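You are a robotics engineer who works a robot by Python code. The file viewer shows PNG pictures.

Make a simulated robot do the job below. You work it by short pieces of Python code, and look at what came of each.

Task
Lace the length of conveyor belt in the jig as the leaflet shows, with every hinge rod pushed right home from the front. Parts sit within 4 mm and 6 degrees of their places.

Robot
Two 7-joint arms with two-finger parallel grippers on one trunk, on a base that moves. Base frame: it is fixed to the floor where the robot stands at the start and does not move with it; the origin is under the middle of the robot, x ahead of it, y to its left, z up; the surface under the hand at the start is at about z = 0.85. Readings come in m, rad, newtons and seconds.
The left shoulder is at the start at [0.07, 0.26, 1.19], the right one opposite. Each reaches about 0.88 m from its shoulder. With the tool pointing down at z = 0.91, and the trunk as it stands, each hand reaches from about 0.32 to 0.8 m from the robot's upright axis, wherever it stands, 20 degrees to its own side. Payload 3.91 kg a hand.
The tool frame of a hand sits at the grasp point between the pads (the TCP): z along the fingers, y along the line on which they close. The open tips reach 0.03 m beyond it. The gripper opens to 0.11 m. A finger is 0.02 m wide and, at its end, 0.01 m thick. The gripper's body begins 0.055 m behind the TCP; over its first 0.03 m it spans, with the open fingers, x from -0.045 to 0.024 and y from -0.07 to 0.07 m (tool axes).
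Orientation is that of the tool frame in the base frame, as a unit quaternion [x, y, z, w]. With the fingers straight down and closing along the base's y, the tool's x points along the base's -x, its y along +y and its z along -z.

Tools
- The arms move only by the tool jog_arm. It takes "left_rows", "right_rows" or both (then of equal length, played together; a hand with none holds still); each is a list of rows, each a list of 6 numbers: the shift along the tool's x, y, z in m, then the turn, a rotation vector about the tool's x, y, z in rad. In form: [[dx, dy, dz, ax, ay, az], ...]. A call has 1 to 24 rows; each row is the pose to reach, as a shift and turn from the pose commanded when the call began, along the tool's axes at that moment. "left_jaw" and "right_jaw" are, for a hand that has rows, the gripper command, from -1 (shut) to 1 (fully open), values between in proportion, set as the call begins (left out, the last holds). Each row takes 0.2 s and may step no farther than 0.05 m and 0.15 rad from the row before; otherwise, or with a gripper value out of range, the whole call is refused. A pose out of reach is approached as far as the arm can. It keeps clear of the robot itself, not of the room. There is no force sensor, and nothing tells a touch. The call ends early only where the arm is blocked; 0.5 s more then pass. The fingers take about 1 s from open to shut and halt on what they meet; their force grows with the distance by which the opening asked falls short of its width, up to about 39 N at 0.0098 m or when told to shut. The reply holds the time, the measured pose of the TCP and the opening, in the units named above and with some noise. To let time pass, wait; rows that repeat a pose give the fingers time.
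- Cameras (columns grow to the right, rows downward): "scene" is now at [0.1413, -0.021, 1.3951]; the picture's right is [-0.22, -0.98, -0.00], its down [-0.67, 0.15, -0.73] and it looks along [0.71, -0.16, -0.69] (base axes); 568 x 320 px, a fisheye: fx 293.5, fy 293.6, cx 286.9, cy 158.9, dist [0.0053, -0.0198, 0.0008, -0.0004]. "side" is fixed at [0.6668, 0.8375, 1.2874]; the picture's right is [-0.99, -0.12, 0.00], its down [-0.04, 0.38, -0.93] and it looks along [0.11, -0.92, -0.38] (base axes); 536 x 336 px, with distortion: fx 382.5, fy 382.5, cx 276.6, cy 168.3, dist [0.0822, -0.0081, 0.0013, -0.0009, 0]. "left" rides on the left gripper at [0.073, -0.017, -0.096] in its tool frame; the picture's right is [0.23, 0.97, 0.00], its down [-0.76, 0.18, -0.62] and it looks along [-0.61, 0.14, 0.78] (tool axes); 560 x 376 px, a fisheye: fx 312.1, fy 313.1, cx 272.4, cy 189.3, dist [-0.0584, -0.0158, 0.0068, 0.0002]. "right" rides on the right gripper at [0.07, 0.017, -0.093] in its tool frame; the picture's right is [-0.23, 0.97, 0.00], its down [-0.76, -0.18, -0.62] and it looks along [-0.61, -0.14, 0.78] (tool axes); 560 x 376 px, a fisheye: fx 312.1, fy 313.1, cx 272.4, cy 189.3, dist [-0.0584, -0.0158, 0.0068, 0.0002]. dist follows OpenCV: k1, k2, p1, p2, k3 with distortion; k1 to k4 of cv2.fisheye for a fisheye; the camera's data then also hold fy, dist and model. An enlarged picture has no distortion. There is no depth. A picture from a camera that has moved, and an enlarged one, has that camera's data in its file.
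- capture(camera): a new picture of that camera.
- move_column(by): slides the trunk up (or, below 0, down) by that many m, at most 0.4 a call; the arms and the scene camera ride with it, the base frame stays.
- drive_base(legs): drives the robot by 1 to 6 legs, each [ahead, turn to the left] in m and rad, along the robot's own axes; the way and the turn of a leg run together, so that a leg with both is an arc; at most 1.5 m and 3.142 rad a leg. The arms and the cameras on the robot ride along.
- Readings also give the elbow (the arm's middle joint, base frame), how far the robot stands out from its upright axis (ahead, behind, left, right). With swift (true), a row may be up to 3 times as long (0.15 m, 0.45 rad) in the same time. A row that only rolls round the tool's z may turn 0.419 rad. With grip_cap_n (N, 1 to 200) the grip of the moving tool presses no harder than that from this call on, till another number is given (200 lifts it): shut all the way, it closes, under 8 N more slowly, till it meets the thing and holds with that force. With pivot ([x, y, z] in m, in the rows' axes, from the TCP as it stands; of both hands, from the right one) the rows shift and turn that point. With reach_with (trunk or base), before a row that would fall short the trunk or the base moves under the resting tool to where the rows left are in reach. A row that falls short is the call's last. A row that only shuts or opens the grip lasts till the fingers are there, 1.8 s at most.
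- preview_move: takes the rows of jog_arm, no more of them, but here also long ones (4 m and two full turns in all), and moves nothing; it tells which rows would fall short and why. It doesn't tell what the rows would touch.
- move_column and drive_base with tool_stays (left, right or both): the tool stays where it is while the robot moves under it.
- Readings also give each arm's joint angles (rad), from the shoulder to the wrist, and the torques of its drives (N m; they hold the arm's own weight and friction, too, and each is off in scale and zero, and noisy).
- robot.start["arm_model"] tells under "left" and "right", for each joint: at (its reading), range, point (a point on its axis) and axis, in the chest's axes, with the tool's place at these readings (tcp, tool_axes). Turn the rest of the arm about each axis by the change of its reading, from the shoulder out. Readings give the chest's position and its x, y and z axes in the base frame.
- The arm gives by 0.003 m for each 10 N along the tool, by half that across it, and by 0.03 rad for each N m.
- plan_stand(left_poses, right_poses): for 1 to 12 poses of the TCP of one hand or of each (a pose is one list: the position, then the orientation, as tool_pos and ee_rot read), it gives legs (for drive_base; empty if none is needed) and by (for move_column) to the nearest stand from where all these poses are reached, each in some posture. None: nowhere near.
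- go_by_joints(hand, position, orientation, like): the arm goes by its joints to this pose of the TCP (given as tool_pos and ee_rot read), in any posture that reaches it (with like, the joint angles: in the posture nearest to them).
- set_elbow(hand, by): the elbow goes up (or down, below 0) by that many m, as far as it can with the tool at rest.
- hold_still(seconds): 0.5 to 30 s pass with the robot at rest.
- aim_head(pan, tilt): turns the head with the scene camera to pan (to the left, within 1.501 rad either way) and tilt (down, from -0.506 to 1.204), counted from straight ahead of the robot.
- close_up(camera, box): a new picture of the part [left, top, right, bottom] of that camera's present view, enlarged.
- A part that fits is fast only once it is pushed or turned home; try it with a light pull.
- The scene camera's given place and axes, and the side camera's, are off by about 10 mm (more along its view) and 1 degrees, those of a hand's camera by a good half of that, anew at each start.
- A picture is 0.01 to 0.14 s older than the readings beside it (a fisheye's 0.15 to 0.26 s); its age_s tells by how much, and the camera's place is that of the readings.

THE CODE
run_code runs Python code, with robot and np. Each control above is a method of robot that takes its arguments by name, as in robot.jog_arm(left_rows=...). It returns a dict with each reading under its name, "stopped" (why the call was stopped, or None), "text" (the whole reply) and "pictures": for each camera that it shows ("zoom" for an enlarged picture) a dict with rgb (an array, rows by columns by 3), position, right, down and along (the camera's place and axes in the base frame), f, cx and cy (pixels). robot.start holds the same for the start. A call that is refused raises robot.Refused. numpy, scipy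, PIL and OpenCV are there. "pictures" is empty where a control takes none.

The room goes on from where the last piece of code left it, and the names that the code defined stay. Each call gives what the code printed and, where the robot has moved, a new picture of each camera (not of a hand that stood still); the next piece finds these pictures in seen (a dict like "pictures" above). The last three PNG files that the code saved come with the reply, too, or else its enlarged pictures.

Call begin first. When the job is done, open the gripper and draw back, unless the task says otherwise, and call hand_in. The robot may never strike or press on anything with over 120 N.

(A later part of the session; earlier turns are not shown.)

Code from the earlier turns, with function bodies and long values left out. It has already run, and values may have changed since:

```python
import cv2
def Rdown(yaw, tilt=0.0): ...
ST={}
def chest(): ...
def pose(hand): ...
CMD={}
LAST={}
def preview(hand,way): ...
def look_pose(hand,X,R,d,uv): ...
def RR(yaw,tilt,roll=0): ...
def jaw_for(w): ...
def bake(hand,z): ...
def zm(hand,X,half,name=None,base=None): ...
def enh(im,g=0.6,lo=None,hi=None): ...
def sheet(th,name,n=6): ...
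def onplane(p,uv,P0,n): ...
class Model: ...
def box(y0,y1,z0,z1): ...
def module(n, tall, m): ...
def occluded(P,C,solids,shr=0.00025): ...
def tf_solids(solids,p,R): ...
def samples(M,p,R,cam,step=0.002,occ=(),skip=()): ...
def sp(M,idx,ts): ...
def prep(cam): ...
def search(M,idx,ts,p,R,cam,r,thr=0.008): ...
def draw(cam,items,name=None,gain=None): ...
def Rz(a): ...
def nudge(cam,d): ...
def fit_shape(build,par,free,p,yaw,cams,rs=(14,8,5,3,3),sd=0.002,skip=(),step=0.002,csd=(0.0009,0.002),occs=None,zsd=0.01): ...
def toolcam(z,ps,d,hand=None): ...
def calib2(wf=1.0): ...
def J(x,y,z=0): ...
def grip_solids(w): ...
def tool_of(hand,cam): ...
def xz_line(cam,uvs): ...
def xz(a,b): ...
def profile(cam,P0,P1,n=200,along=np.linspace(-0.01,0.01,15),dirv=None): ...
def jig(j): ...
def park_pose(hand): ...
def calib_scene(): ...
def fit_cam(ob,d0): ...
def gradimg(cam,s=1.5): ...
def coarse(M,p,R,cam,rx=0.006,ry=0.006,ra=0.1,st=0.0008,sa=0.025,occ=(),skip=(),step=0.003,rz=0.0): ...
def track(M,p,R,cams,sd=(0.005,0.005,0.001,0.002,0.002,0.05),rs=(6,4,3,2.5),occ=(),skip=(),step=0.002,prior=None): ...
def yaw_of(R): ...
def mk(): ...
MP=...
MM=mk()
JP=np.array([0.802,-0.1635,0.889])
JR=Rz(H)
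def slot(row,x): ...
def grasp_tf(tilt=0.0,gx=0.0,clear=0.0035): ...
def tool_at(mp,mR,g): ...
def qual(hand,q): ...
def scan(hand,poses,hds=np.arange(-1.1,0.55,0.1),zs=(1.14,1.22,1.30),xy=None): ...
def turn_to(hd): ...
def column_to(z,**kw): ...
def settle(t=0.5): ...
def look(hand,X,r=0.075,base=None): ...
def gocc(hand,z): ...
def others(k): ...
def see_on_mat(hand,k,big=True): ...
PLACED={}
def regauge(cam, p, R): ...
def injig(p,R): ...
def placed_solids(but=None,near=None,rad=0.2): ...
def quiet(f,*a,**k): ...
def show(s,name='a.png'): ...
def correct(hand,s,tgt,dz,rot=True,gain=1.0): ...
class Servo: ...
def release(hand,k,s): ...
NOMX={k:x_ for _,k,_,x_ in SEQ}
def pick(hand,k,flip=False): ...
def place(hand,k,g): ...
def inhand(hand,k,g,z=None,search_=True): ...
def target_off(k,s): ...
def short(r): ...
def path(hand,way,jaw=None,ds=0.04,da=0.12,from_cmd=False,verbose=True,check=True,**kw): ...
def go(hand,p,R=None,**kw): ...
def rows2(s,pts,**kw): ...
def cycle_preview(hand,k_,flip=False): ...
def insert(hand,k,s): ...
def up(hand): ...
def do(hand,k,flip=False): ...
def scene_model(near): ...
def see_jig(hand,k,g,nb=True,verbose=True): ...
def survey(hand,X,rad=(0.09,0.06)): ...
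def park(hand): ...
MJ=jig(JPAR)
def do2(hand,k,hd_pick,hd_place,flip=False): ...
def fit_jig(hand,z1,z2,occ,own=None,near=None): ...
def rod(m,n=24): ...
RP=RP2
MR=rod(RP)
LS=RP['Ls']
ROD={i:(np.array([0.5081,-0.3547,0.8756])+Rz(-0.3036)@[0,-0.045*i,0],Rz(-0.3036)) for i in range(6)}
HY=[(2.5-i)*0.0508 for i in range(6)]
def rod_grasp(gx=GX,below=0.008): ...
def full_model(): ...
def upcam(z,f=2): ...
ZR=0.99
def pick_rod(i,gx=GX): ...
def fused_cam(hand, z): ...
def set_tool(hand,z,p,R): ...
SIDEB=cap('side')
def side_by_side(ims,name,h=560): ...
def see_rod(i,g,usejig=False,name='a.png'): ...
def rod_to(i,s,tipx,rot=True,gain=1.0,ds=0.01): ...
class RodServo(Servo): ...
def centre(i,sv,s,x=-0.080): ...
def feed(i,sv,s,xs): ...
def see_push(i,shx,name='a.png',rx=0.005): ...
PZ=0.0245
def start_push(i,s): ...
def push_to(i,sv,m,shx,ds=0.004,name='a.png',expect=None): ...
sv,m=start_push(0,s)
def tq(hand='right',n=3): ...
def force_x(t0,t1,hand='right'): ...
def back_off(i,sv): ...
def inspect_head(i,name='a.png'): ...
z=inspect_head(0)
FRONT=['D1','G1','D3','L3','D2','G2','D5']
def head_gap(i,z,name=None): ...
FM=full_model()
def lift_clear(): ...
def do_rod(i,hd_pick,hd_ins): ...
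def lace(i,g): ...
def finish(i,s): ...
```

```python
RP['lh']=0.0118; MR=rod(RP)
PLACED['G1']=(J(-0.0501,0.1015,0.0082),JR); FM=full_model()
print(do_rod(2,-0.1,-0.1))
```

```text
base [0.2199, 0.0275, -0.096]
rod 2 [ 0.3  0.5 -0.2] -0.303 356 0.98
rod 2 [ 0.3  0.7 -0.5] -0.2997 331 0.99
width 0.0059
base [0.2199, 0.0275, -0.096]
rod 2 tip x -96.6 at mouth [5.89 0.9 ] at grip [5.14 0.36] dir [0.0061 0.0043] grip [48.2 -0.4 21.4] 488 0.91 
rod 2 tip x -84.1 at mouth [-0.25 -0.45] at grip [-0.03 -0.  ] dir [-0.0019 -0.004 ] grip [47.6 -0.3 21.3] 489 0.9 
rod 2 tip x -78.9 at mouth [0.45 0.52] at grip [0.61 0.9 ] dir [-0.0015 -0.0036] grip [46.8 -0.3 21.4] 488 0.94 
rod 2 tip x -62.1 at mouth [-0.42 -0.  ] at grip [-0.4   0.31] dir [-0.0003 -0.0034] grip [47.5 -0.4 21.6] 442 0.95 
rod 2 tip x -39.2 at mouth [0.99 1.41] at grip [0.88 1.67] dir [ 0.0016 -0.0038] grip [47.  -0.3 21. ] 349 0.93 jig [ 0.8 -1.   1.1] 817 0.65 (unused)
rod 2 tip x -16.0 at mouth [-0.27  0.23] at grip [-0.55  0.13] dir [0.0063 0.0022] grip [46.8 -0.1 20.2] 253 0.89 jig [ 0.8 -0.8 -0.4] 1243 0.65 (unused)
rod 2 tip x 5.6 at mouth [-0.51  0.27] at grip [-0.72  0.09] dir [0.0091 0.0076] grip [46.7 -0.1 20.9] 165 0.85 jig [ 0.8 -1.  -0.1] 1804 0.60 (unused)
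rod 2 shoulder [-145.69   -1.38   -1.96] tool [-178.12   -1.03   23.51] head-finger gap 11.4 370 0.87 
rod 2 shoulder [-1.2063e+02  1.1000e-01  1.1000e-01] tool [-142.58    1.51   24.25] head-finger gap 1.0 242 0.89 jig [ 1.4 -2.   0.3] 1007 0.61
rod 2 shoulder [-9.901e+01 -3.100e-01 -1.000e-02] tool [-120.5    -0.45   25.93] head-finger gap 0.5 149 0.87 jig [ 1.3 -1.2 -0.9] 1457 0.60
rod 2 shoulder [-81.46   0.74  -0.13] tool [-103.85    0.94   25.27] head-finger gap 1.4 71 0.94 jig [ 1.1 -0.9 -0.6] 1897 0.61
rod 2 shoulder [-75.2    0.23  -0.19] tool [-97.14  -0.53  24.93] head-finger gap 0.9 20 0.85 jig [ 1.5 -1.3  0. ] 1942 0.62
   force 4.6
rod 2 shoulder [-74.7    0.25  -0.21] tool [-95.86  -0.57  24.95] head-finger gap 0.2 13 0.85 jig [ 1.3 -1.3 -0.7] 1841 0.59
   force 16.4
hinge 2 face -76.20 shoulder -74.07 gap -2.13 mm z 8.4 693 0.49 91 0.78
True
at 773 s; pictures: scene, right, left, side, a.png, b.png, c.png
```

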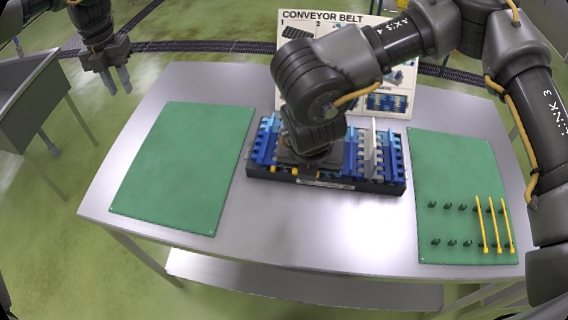

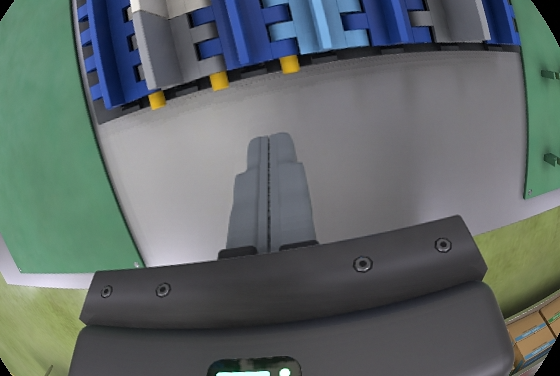

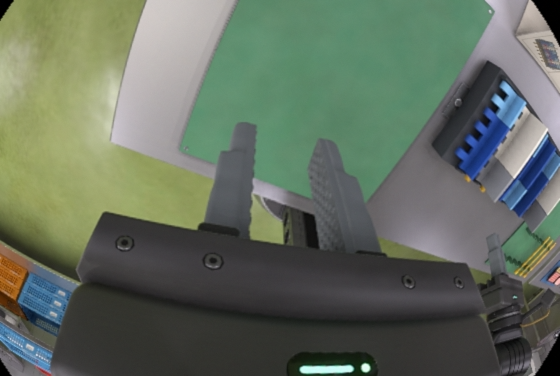

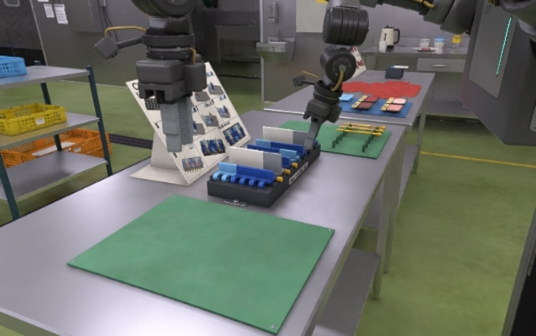

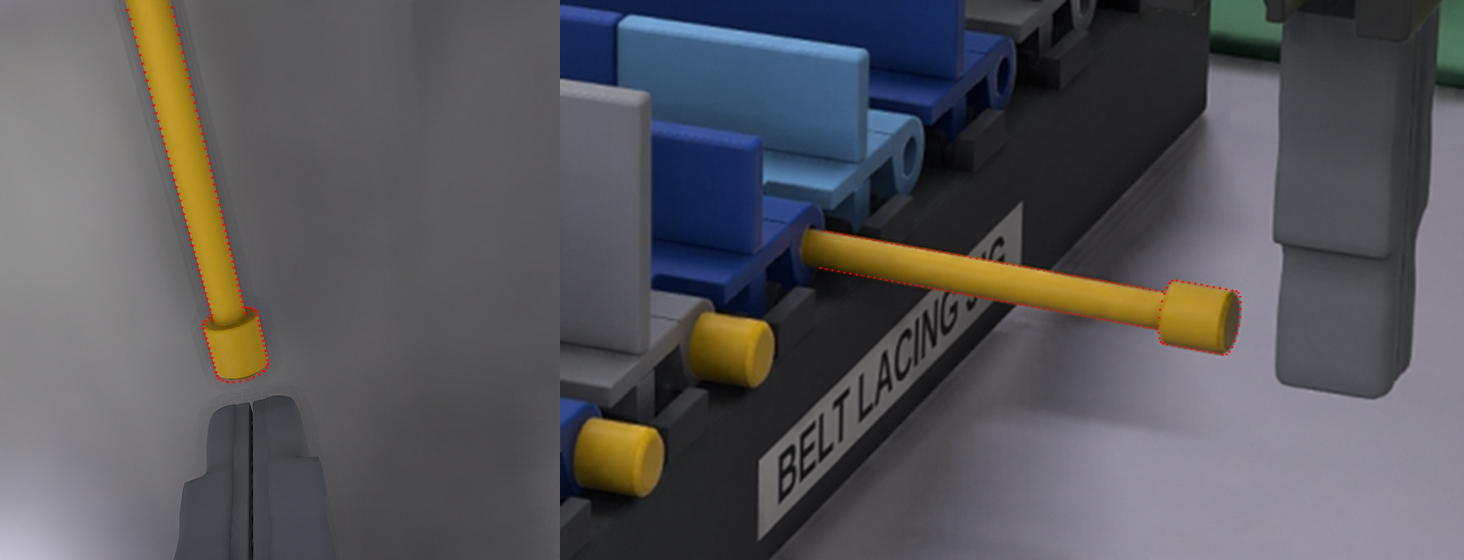

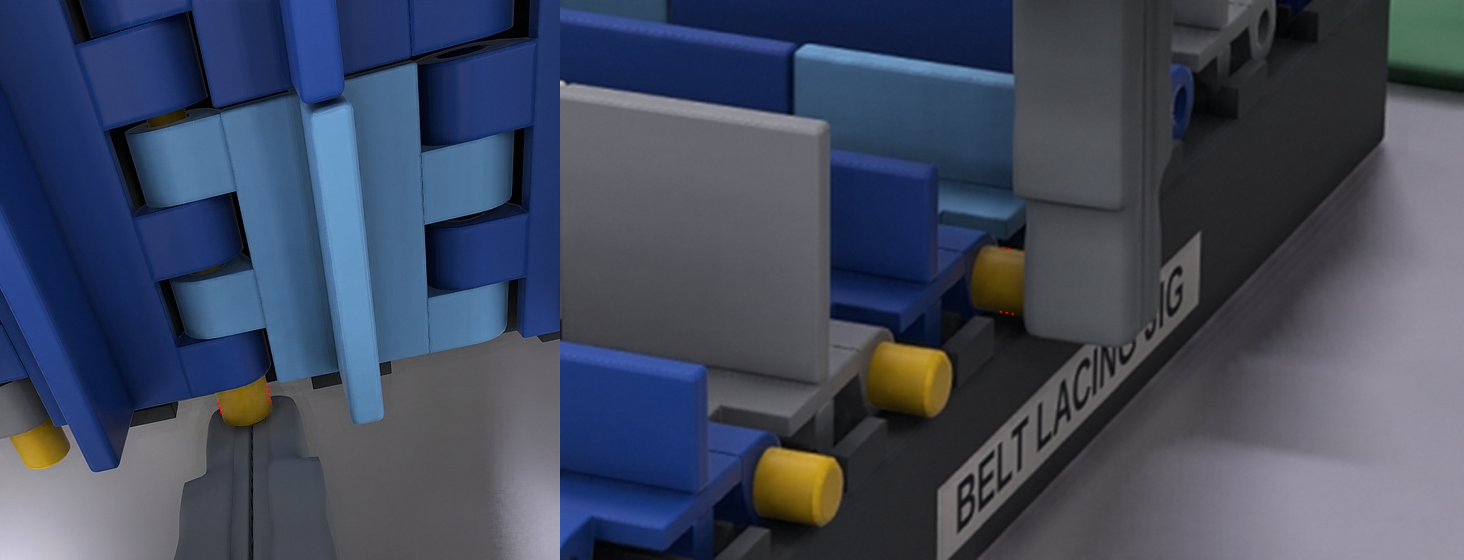

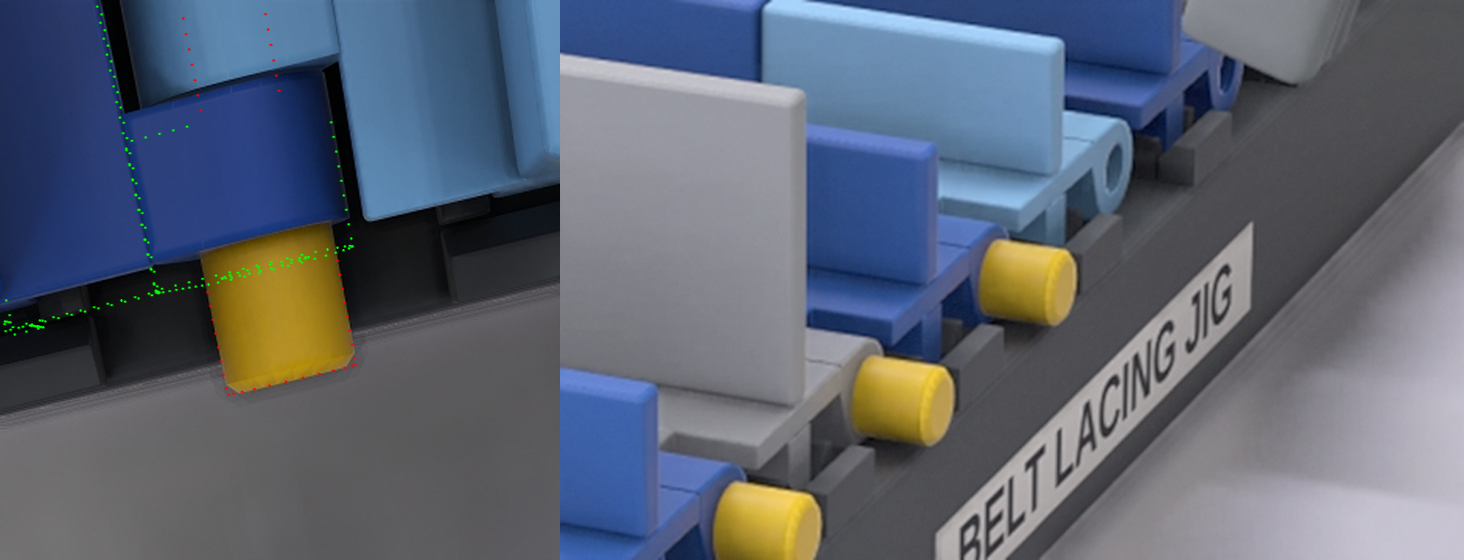

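```python
def shift_back(keys,o=0.0009):
    global FM
    for kk in keys:
        a,r=injig(*PLACED[kk]); PLACED[kk]=(J(NOMX[kk]+o,a[1],0.0082),JR)
    FM=full_model()
shift_back(['D1','L1','G1','W1','D3','L2']); shift_back(['L3','D4'],0.0)
turn_to(-0.3)
cp,cR=chest(); p=cp+cR@[0.56,0.38,0]; p[2]=1.13; go('left',p,Rdown(ST['robot x, y, heading'][2]+np.pi,0),verbose=False)
gr=rod_grasp()
for i in (3,4,5):
    a=tool_at(*ROD[i],gr); b=tool_at(J(-0.076-0.018-LS,HY[i],0.008),JR,gr); c=tool_at(J(-0.076-0.05,HY[i],0.008),JR,gr); hi=lambda q:(np.r_[q[0][:2],0.99],q[1])
    print(i,preview('right',[hi(a),a,hi(a),hi(b),b,c,hi(c)]))
print(do_rod(3,-0.3,-0.3))
```

```text
base [0.2211, 0.0319, -0.298]
3 every row is in reach
4 every row is in reach
5 every row is in reach
base [0.2211, 0.0319, -0.298]
rod 3 [-1.   0.7 -0.5] -0.3017 353 0.97
rod 3 [ 0.6  1.  -0.8] -0.3009 356 0.99
width 0.0057
base [0.2211, 0.0319, -0.298]
rod 3 tip x -96.6 at mouth [-3.84  2.12] at grip [-4.61  3.  ] dir [ 0.0062 -0.007 ] grip [47.1 -0.4 19.9] 490 0.92 
rod 3 tip x -82.8 at mouth [0.22 0.53] at grip [0.69 0.69] dir [-0.0043 -0.0015] grip [47.4 -0.4 19.8] 489 0.9 
rod 3 tip x -79.1 at mouth [0.37 0.58] at grip [0.65 0.62] dir [-0.0026 -0.0004] grip [47.3 -0.4 20.6] 489 0.93 
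rod 3 tip x -62.3 at mouth [ 0.61 -0.02] at grip [ 0.92 -0.02] dir [-0.0035 -0.    ] grip [46.6 -0.3 20.1] 449 0.94 
rod 3 tip x -38.2 at mouth [ 1.16 -0.37] at grip [ 1.65 -1.29] dir [-0.0074  0.0138] grip [46.9 -0.2 19.4] 350 0.93 jig [ 0.3 -0.7  0.2] 862 0.68
rod 3 tip x -16.6 at mouth [1.09 0.54] at grip [1.08 0.  ] dir [0.0002 0.012 ] grip [46.5 -0.2 19.3] 260 0.9 jig [ 0.5 -0.4 -0.1] 1397 0.66
rod 3 tip x 4.4 at mouth [0.44 0.66] at grip [0.24 0.34] dir [0.008  0.0131] grip [46.1 -0.2 20. ] 173 0.89 jig [ 0.1 -1.1  0.3] 2015 0.62 (unused)
rod 3 shoulder [-147.14    0.93   -1.91] tool [-178.54    2.06   23.77] head-finger gap 10.4 364 0.84 
rod 3 shoulder [-120.62   -0.24   -0.25] tool [-142.08   -1.26   25.25] head-finger gap 0.5 245 0.85 jig [ 1.3 -0.2 -0.5] 1124 0.61
rod 3 shoulder [-9.745e+01  1.000e-02 -2.900e-01] tool [-118.93   -0.72   24.28] head-finger gap 0.5 148 0.86 jig [ 0.1 -0.6 -0.5] 1633 0.62
rod 3 shoulder [-82.85   0.26  -0.42] tool [-104.77   -0.41   24.6 ] head-finger gap 0.9 89 0.83 jig [ 0.8 -0.8 -0.5] 1941 0.64
rod 3 shoulder [-75.2    0.14  -0.36] tool [-96.46  -0.53  24.37] head-finger gap 0.3 18 1.0 jig [ 1.3 -0.8 -0.4] 2119 0.62
   force 3.1
rod 3 shoulder [-74.7   -0.21  -0.38] tool [-95.56  -0.82  24.37] head-finger gap -0.1 14 1.0 jig [ 1.  -1.  -0.7] 2079 0.63
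   force 16.9
hinge 3 face -74.56 shoulder -74.29 gap -0.26 mm z 8.1 788 0.5 95 0.78
True
at 822 s; pictures: scene, right, left, side, a.png, b.png, c.png
```

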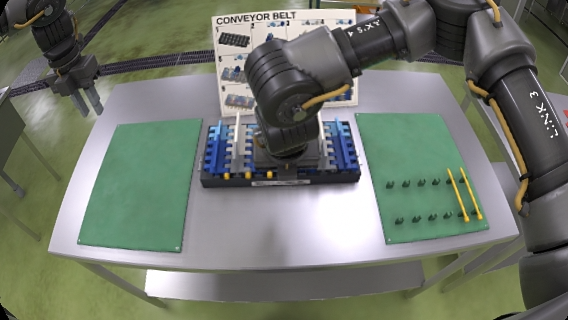

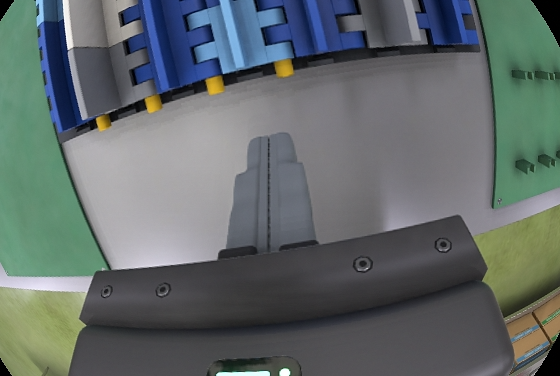

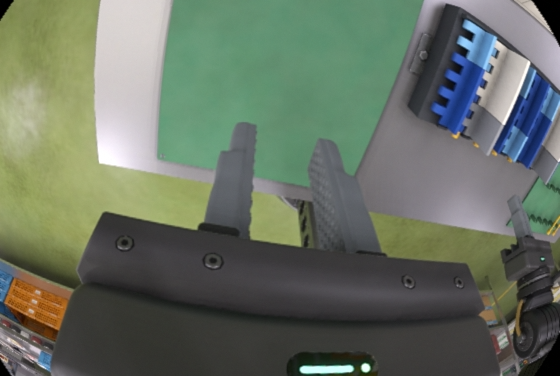

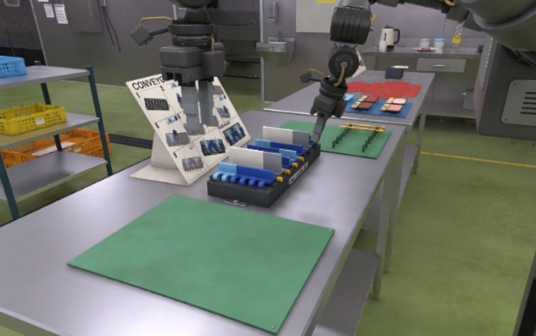

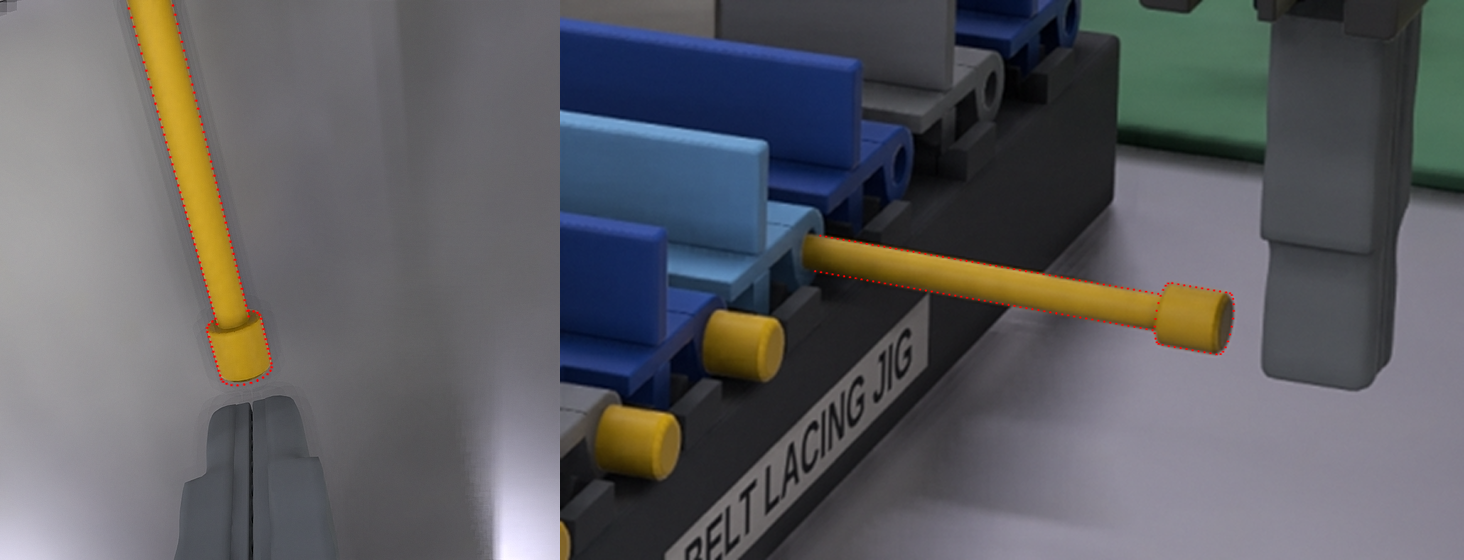

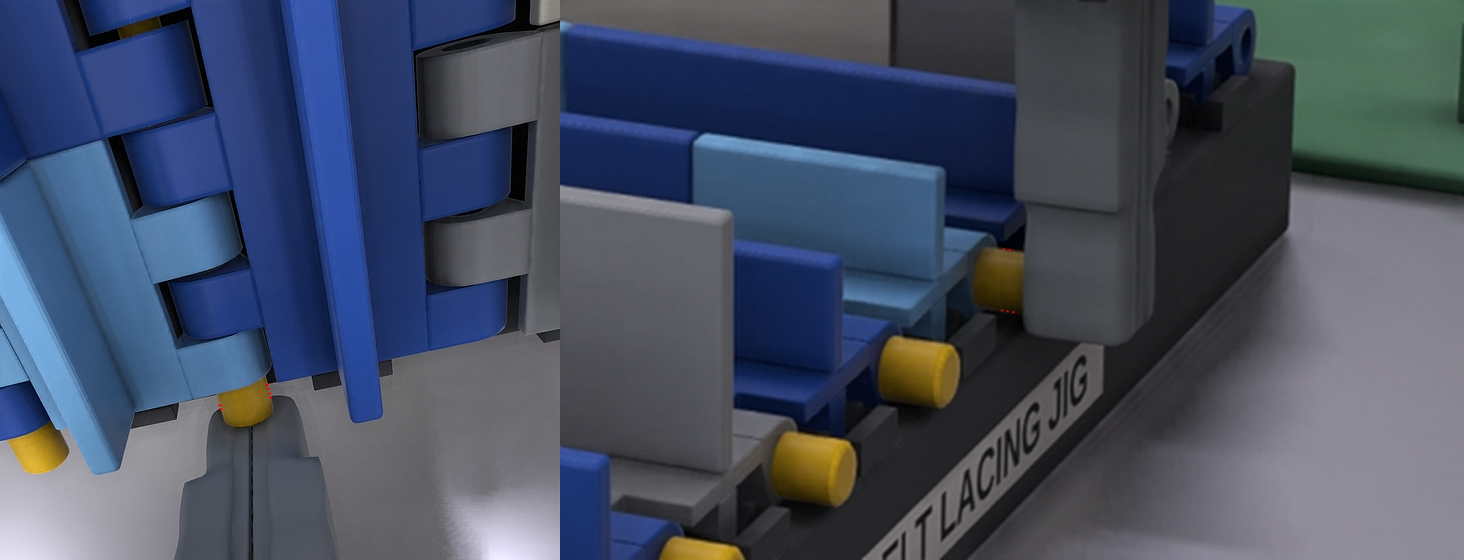

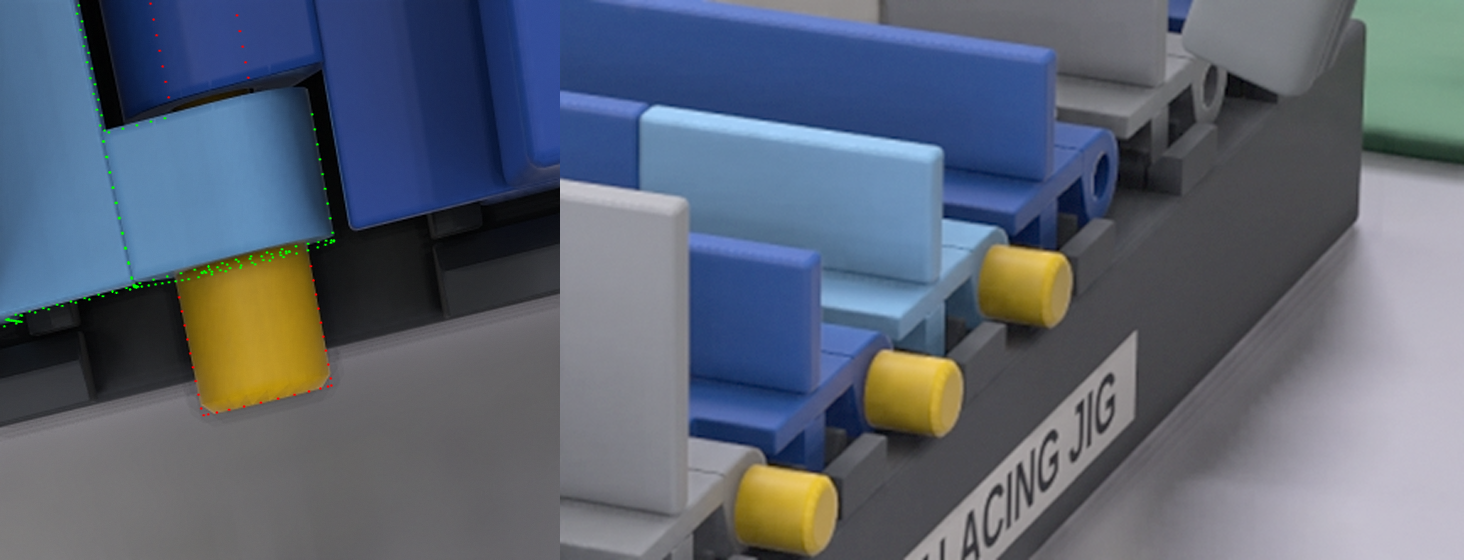

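```python
shift_back(['L3','D4']); shift_back(['D2','L5'],0.0005)
print(do_rod(4,-0.3,-0.3))
```

```text
base [0.2211, 0.0319, -0.298]
rod 4 [ 0.6  1.3 -0.4] -0.2996 325 0.96
rod 4 [ 1.3  0.6 -0.5] -0.3005 357 1.0
width 0.0063
base [0.2211, 0.0319, -0.298]
rod 4 tip x -97.4 at mouth [ 2.69 -0.6 ] at grip [ 2.59 -0.96] dir [0.0008 0.0029] grip [47.5 -0.3 21.2] 487 0.91 
rod 4 tip x -84.1 at mouth [0.46 1.34] at grip [0.2  1.05] dir [0.0023 0.0026] grip [47.2 -0.3 22. ] 491 0.92 
rod 4 tip x -81.2 at mouth [0.23 0.27] at grip [ 0.02 -0.14] dir [0.0019 0.0037] grip [47.8 -0.2 21.1] 482 0.92 
rod 4 tip x -62.4 at mouth [ 1.46 -0.24] at grip [ 1.49 -0.92] dir [-0.0003  0.0075] grip [46.9 -0.2 20.8] 448 0.93 
rod 4 tip x -38.3 at mouth [-0.14 -0.19] at grip [ 0.13 -0.55] dir [-0.0039  0.0054] grip [46.3 -0.2 21. ] 353 0.92 jig [ 1.  -1.8 -0.1] 907 0.66
rod 4 tip x -16.1 at mouth [0.05 0.2 ] at grip [-0.08 -0.21] dir [0.0031 0.0095] grip [48.  -0.2 21.3] 257 0.89 jig [ 1.6 -1.3 -0.3] 1543 0.65 (unused)
rod 4 tip x 6.5 at mouth [-0.06 -0.06] at grip [-0.15 -0.3 ] dir [0.0038 0.0104] grip [46.1 -0.2 21.3] 167 0.84 jig [ 1.2 -0.3 -0.7] 2135 0.71
rod 4 shoulder [-145.01   -0.52   -1.91] tool [-177.64   -1.31   25.38] head-finger gap 11.6 374 0.88 
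rod 4 shoulder [-120.04    1.18   -0.3 ] tool [-141.52    2.07   23.88] head-finger gap 0.5 245 0.94 jig [-0.3 -1.5  0.6] 1096 0.70
rod 4 shoulder [-98.04  -0.34  -0.23] tool [-119.26    0.28   26.33] head-finger gap 0.2 153 0.89 jig [ 0.2 -0.7 -0.8] 1662 0.65
rod 4 shoulder [-82.17  -0.28  -0.22] tool [-1.0396e+02  7.0000e-02  2.4530e+01] head-finger gap 0.8 91 0.85 jig [ 0.7 -1.4 -0.1] 2115 0.66
rod 4 shoulder [-77.1   -0.47  -0.27] tool [-96.3   -0.92  24.07] head-finger gap -1.8 34 0.74 jig [-0.2 -0.5 -0.3] 2199 0.67
   force 2.6
rod 4 shoulder [-77.17  -0.44  -0.29] tool [-95.72  -0.92  24.18] head-finger gap -2.5 35 0.8 jig [ 1.3 -0.9 -0.5] 2153 0.64
   force 13.4
hinge 4 face -74.50 shoulder -74.53 gap 0.03 mm z 7.6 842 0.53 109 0.76
True
at 869 s; pictures: scene, right, side, a.png, b.png, c.png
```

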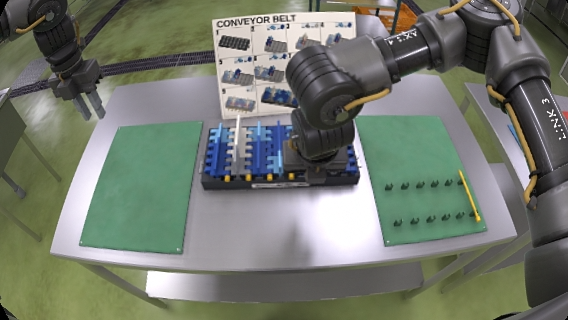

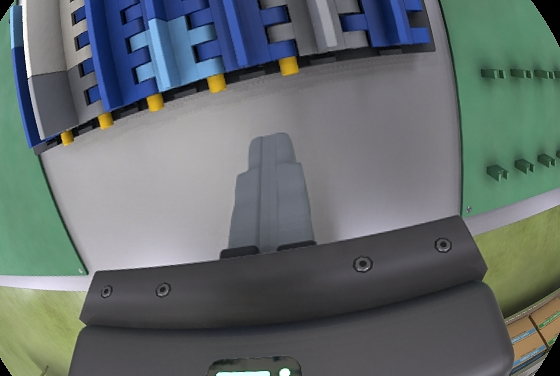

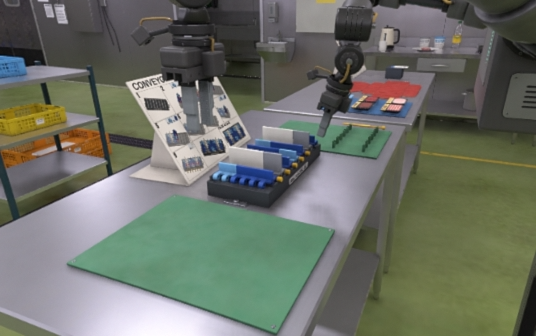

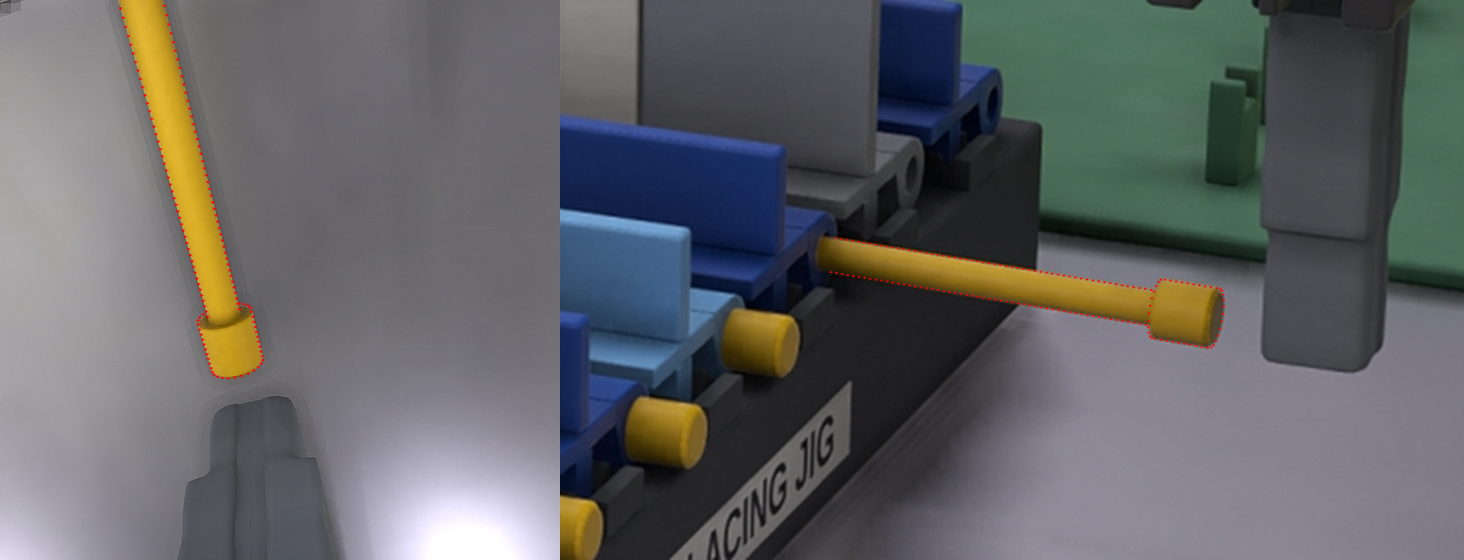

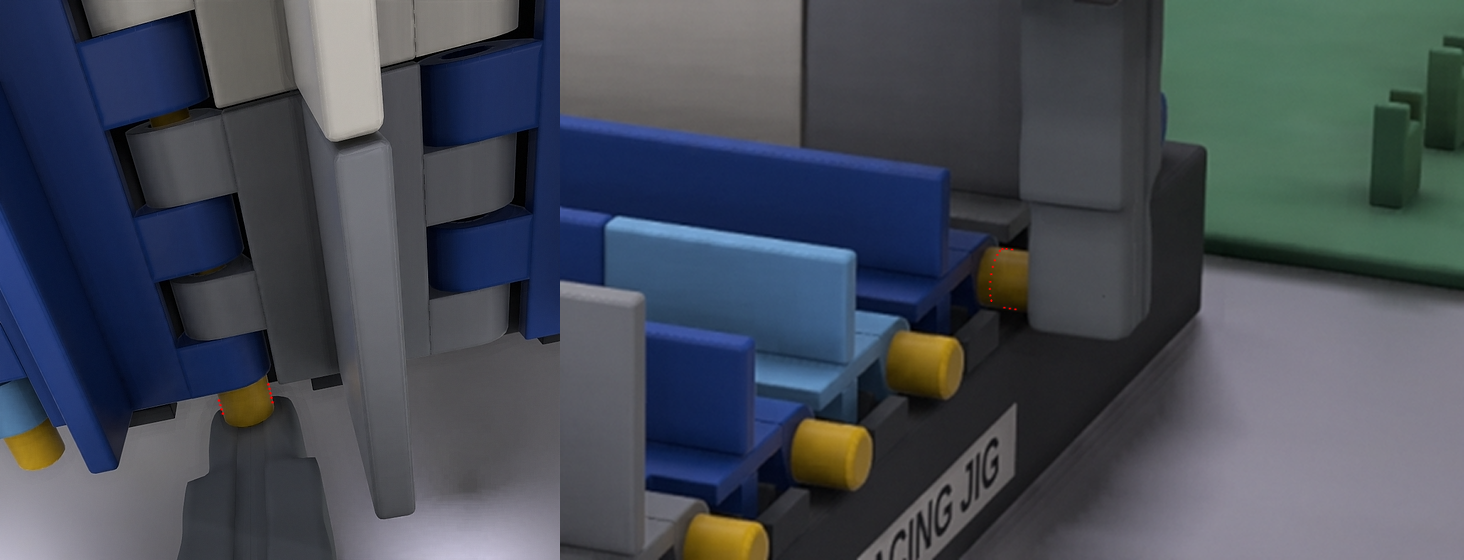

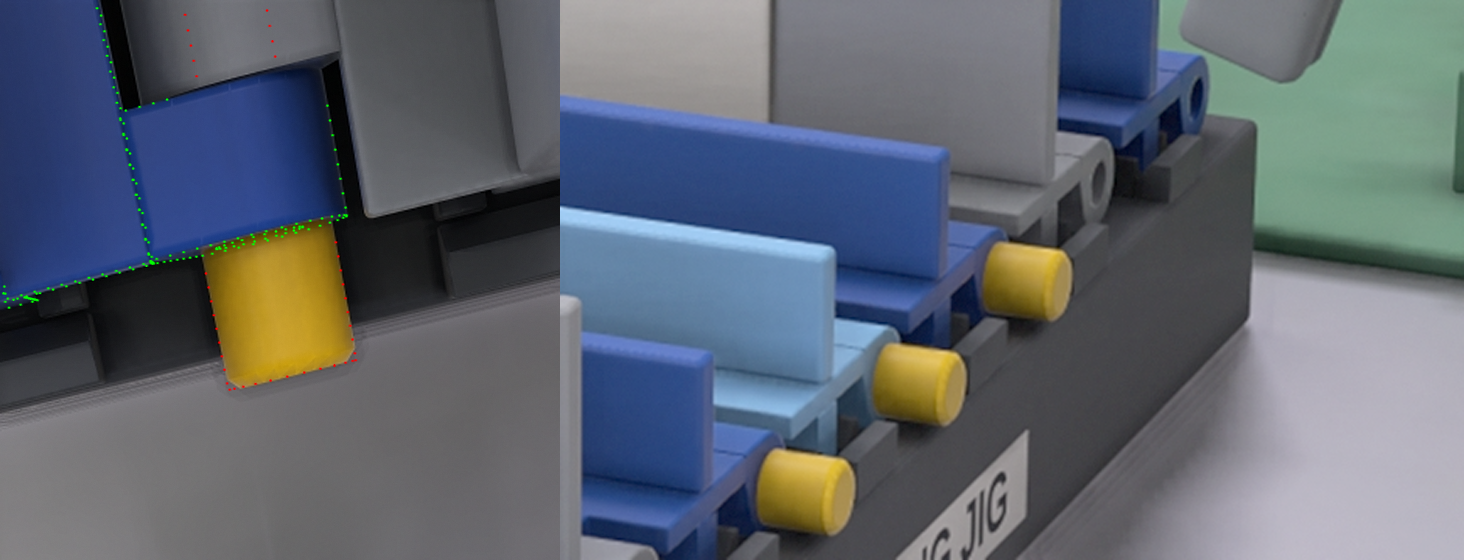

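```python
shift_back(['D2','L5']); shift_back(['G2','W2'],0.0005)
print(do_rod(5,-0.3,-0.3))
```

```text
base [0.2211, 0.0319, -0.298]
rod 5 [ 1.  -0.3 -0.4] -0.2995 330 0.95
rod 5 [ 1.2  0.4 -0.8] -0.3015 358 0.99
width 0.0058
base [0.2211, 0.0319, -0.298]
rod 5 tip x -95.6 at mouth [1.48 4.89] at grip [1.23 4.83] dir [0.0021 0.0004] grip [47.8 -0.5 21.1] 491 0.93 
rod 5 tip x -82.9 at mouth [ 0.4  -1.88] at grip [ 0.17 -2.02] dir [0.0021 0.0012] grip [47.7 -0.3 20.5] 491 0.93 
rod 5 tip x -79.2 at mouth [-0.02  0.05] at grip [-0.16 -0.19] dir [0.0013 0.0023] grip [47.1 -0.2 19.8] 492 0.9 
rod 5 tip x -62.4 at mouth [-0.44  0.83] at grip [-0.59  0.71] dir [0.0016 0.0014] grip [46.6 -0.2 19.7] 450 0.97 
rod 5 tip x -39.0 at mouth [-0.69  0.35] at grip [-0.92  0.25] dir [0.0034 0.0015] grip [47.5 -0.3 20.2] 354 0.92 jig [ 0.4 -0.2  0.4] 733 0.58 (unused)
rod 5 tip x -16.3 at mouth [-0.42  0.53] at grip [-0.52  0.46] dir [0.0021 0.0016] grip [46.8 -0.3 20.2] 260 0.93 jig [ 0.5 -0.7 -0.7] 1134 0.73
rod 5 tip x 5.6 at mouth [-0.47 -0.41] at grip [-0.55 -0.54] dir [0.0037 0.0055] grip [46.7 -0.3 20.4] 171 0.98 jig [-0.3 -0.5 -0.6] 1629 0.71
rod 5 shoulder [-1.4445e+02  5.0000e-02 -1.5700e+00] tool [-175.89    0.49   23.52] head-finger gap 10.4 357 0.88 
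rod 5 shoulder [-122.75   -0.23   -0.53] tool [-144.15    0.96   25.33] head-finger gap 0.4 256 0.95 jig [ 0.  -0.8  0.1] 867 0.68
rod 5 shoulder [-98.72  -0.55  -0.43] tool [-120.1     0.5    25.89] head-finger gap 0.4 156 0.92 jig [ 0.3 -0.1 -0.1] 1283 0.71
rod 5 shoulder [-82.52  -0.23  -0.38] tool [-104.04    0.47   24.56] head-finger gap 0.5 87 0.9 jig [-0.1 -0.1 -0.4] 1647 0.71
rod 5 shoulder [-75.2   -0.56  -0.41] tool [-96.02  -0.5   24.31] head-finger gap -0.2 17 0.71 jig [ 0.6 -1.4 -0.6] 1645 0.69
   force 1.8
rod 5 shoulder [-76.59  -0.66  -0.16] tool [-95.26  -0.47  24.71] head-finger gap -2.3 36 0.67 jig [ 0.6 -0.6  0.2] 1625 0.66
   force 17.2
hinge 5 face -75.03 shoulder -75.23 gap 0.21 mm z 8.8 920 0.59 102 0.78
True
at 915 s; pictures: scene, right, side, a.png, b.png, c.png
```

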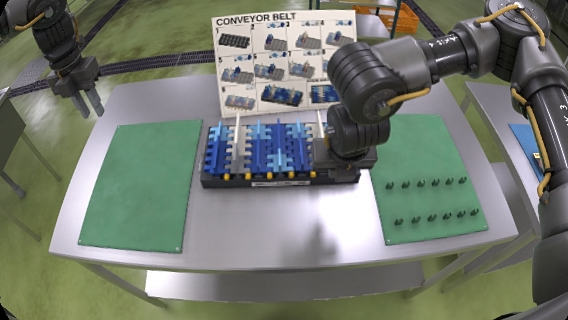

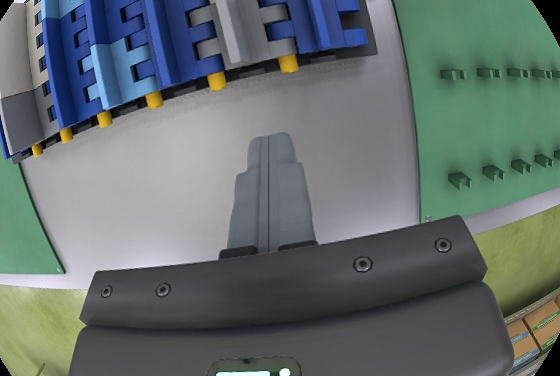

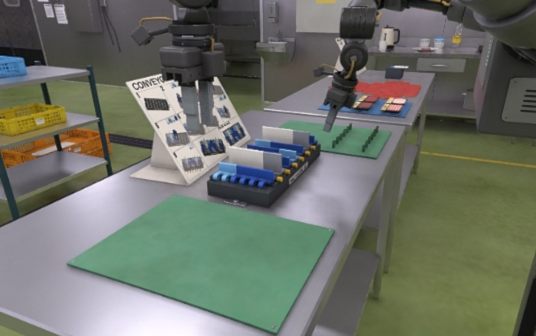

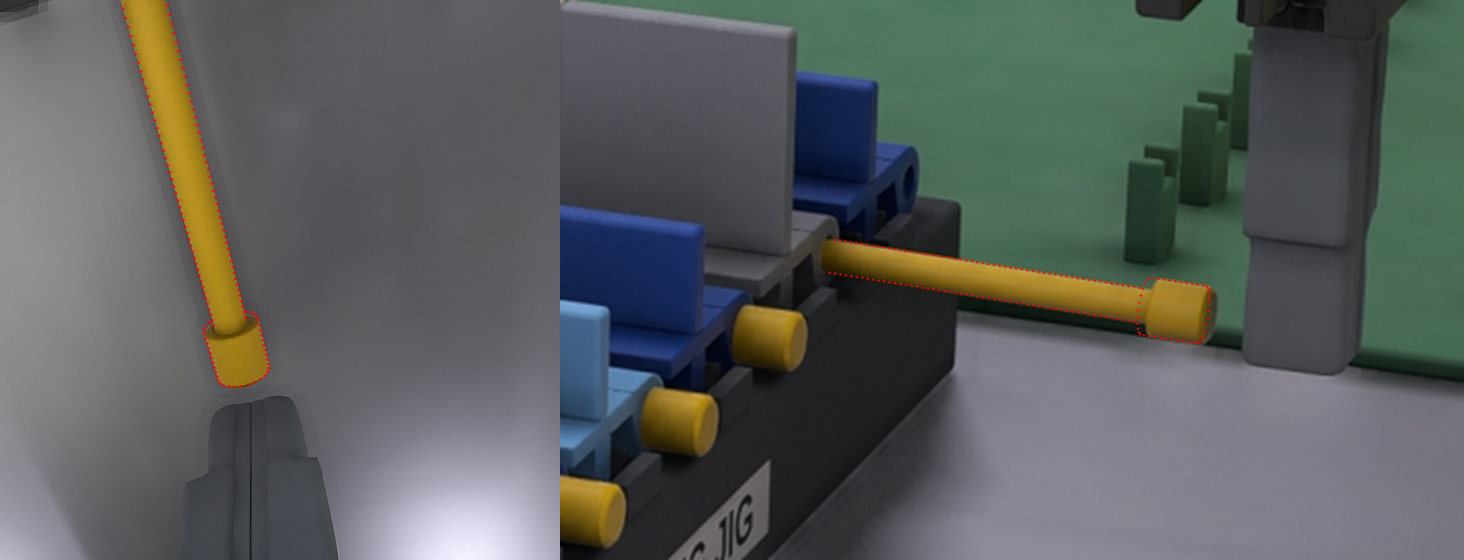

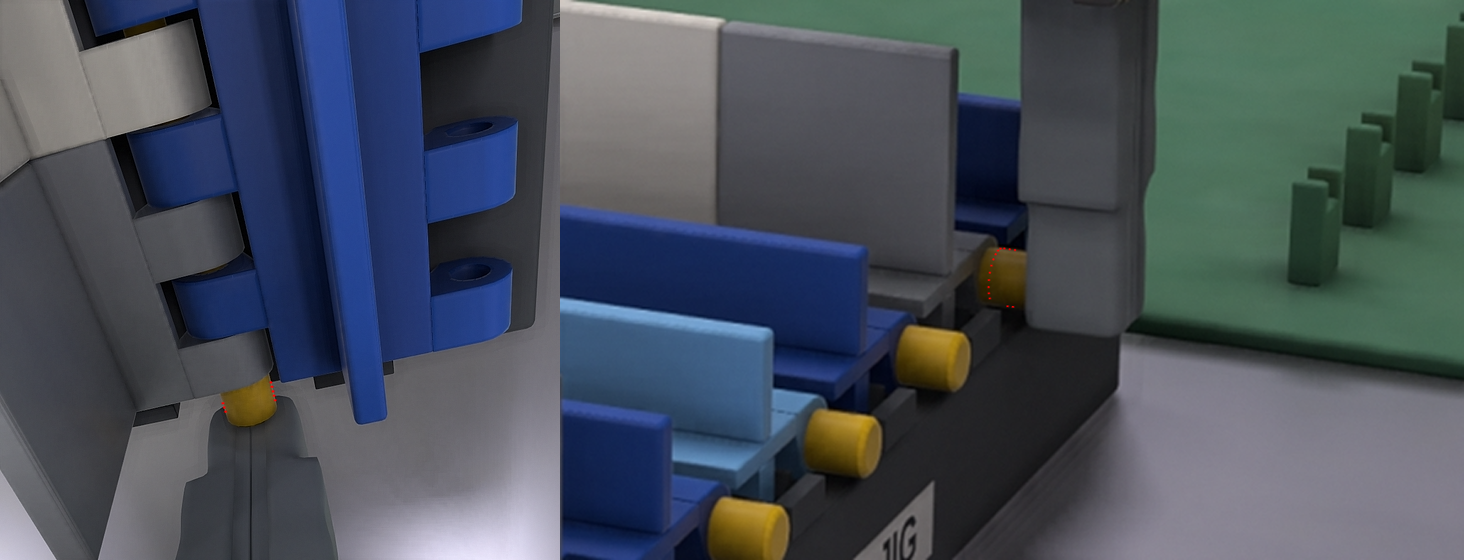

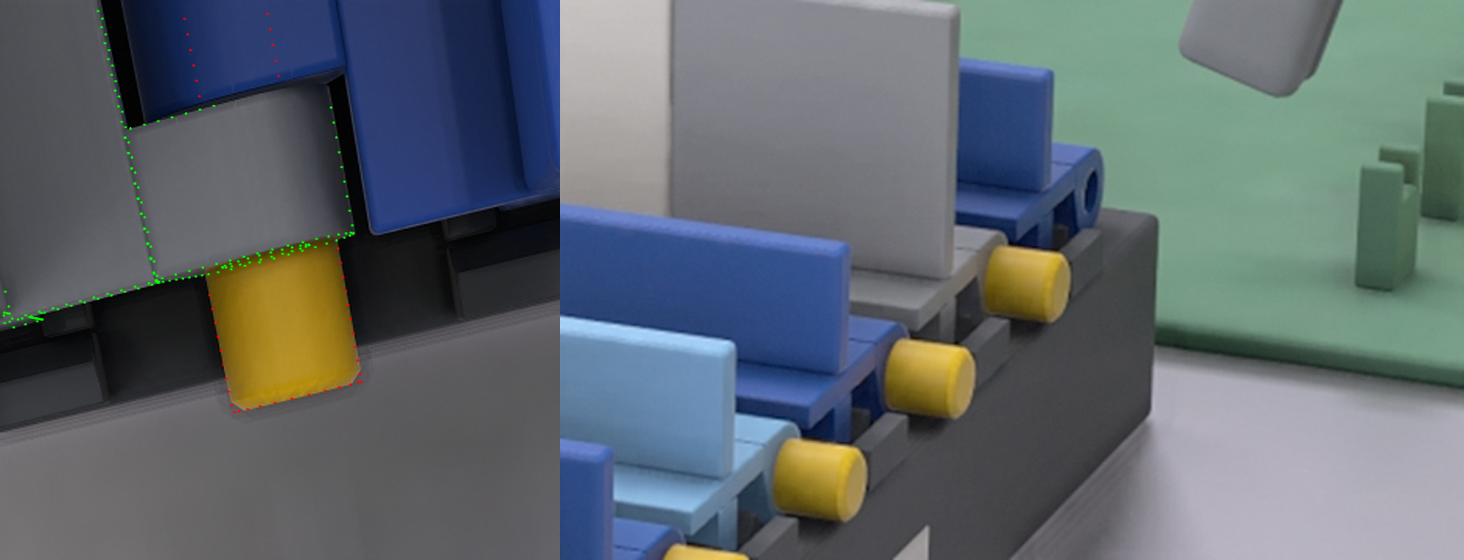

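```python
shift_back(['G2','W2']); shift_back(['D5','L4'],0.0005)
turn_to(-0.1); th=[]
for i in (5,4,3,2,1,0):
    X=J(-0.078,HY[i],0.008); R=RR(0,-0.3); p=look_pose('right',X,R,0.205,(285,50))
    go('right',p,R,verbose=False); settle(); z=zm('right',X,28); quiet(head_gap,i,z) if False else None
    th.append(cv2.resize(enh(z['rgb'],0.7,0,220),(420,420),interpolation=cv2.INTER_AREA))
sheet(th[::-1],'a.png',3); print(pose('right')[0])
```

```text
base [0.217, 0.0323, -0.102]
[0.7189 0.0117 0.9903]
at 926 s; pictures: scene, right, left, side, a.png
```

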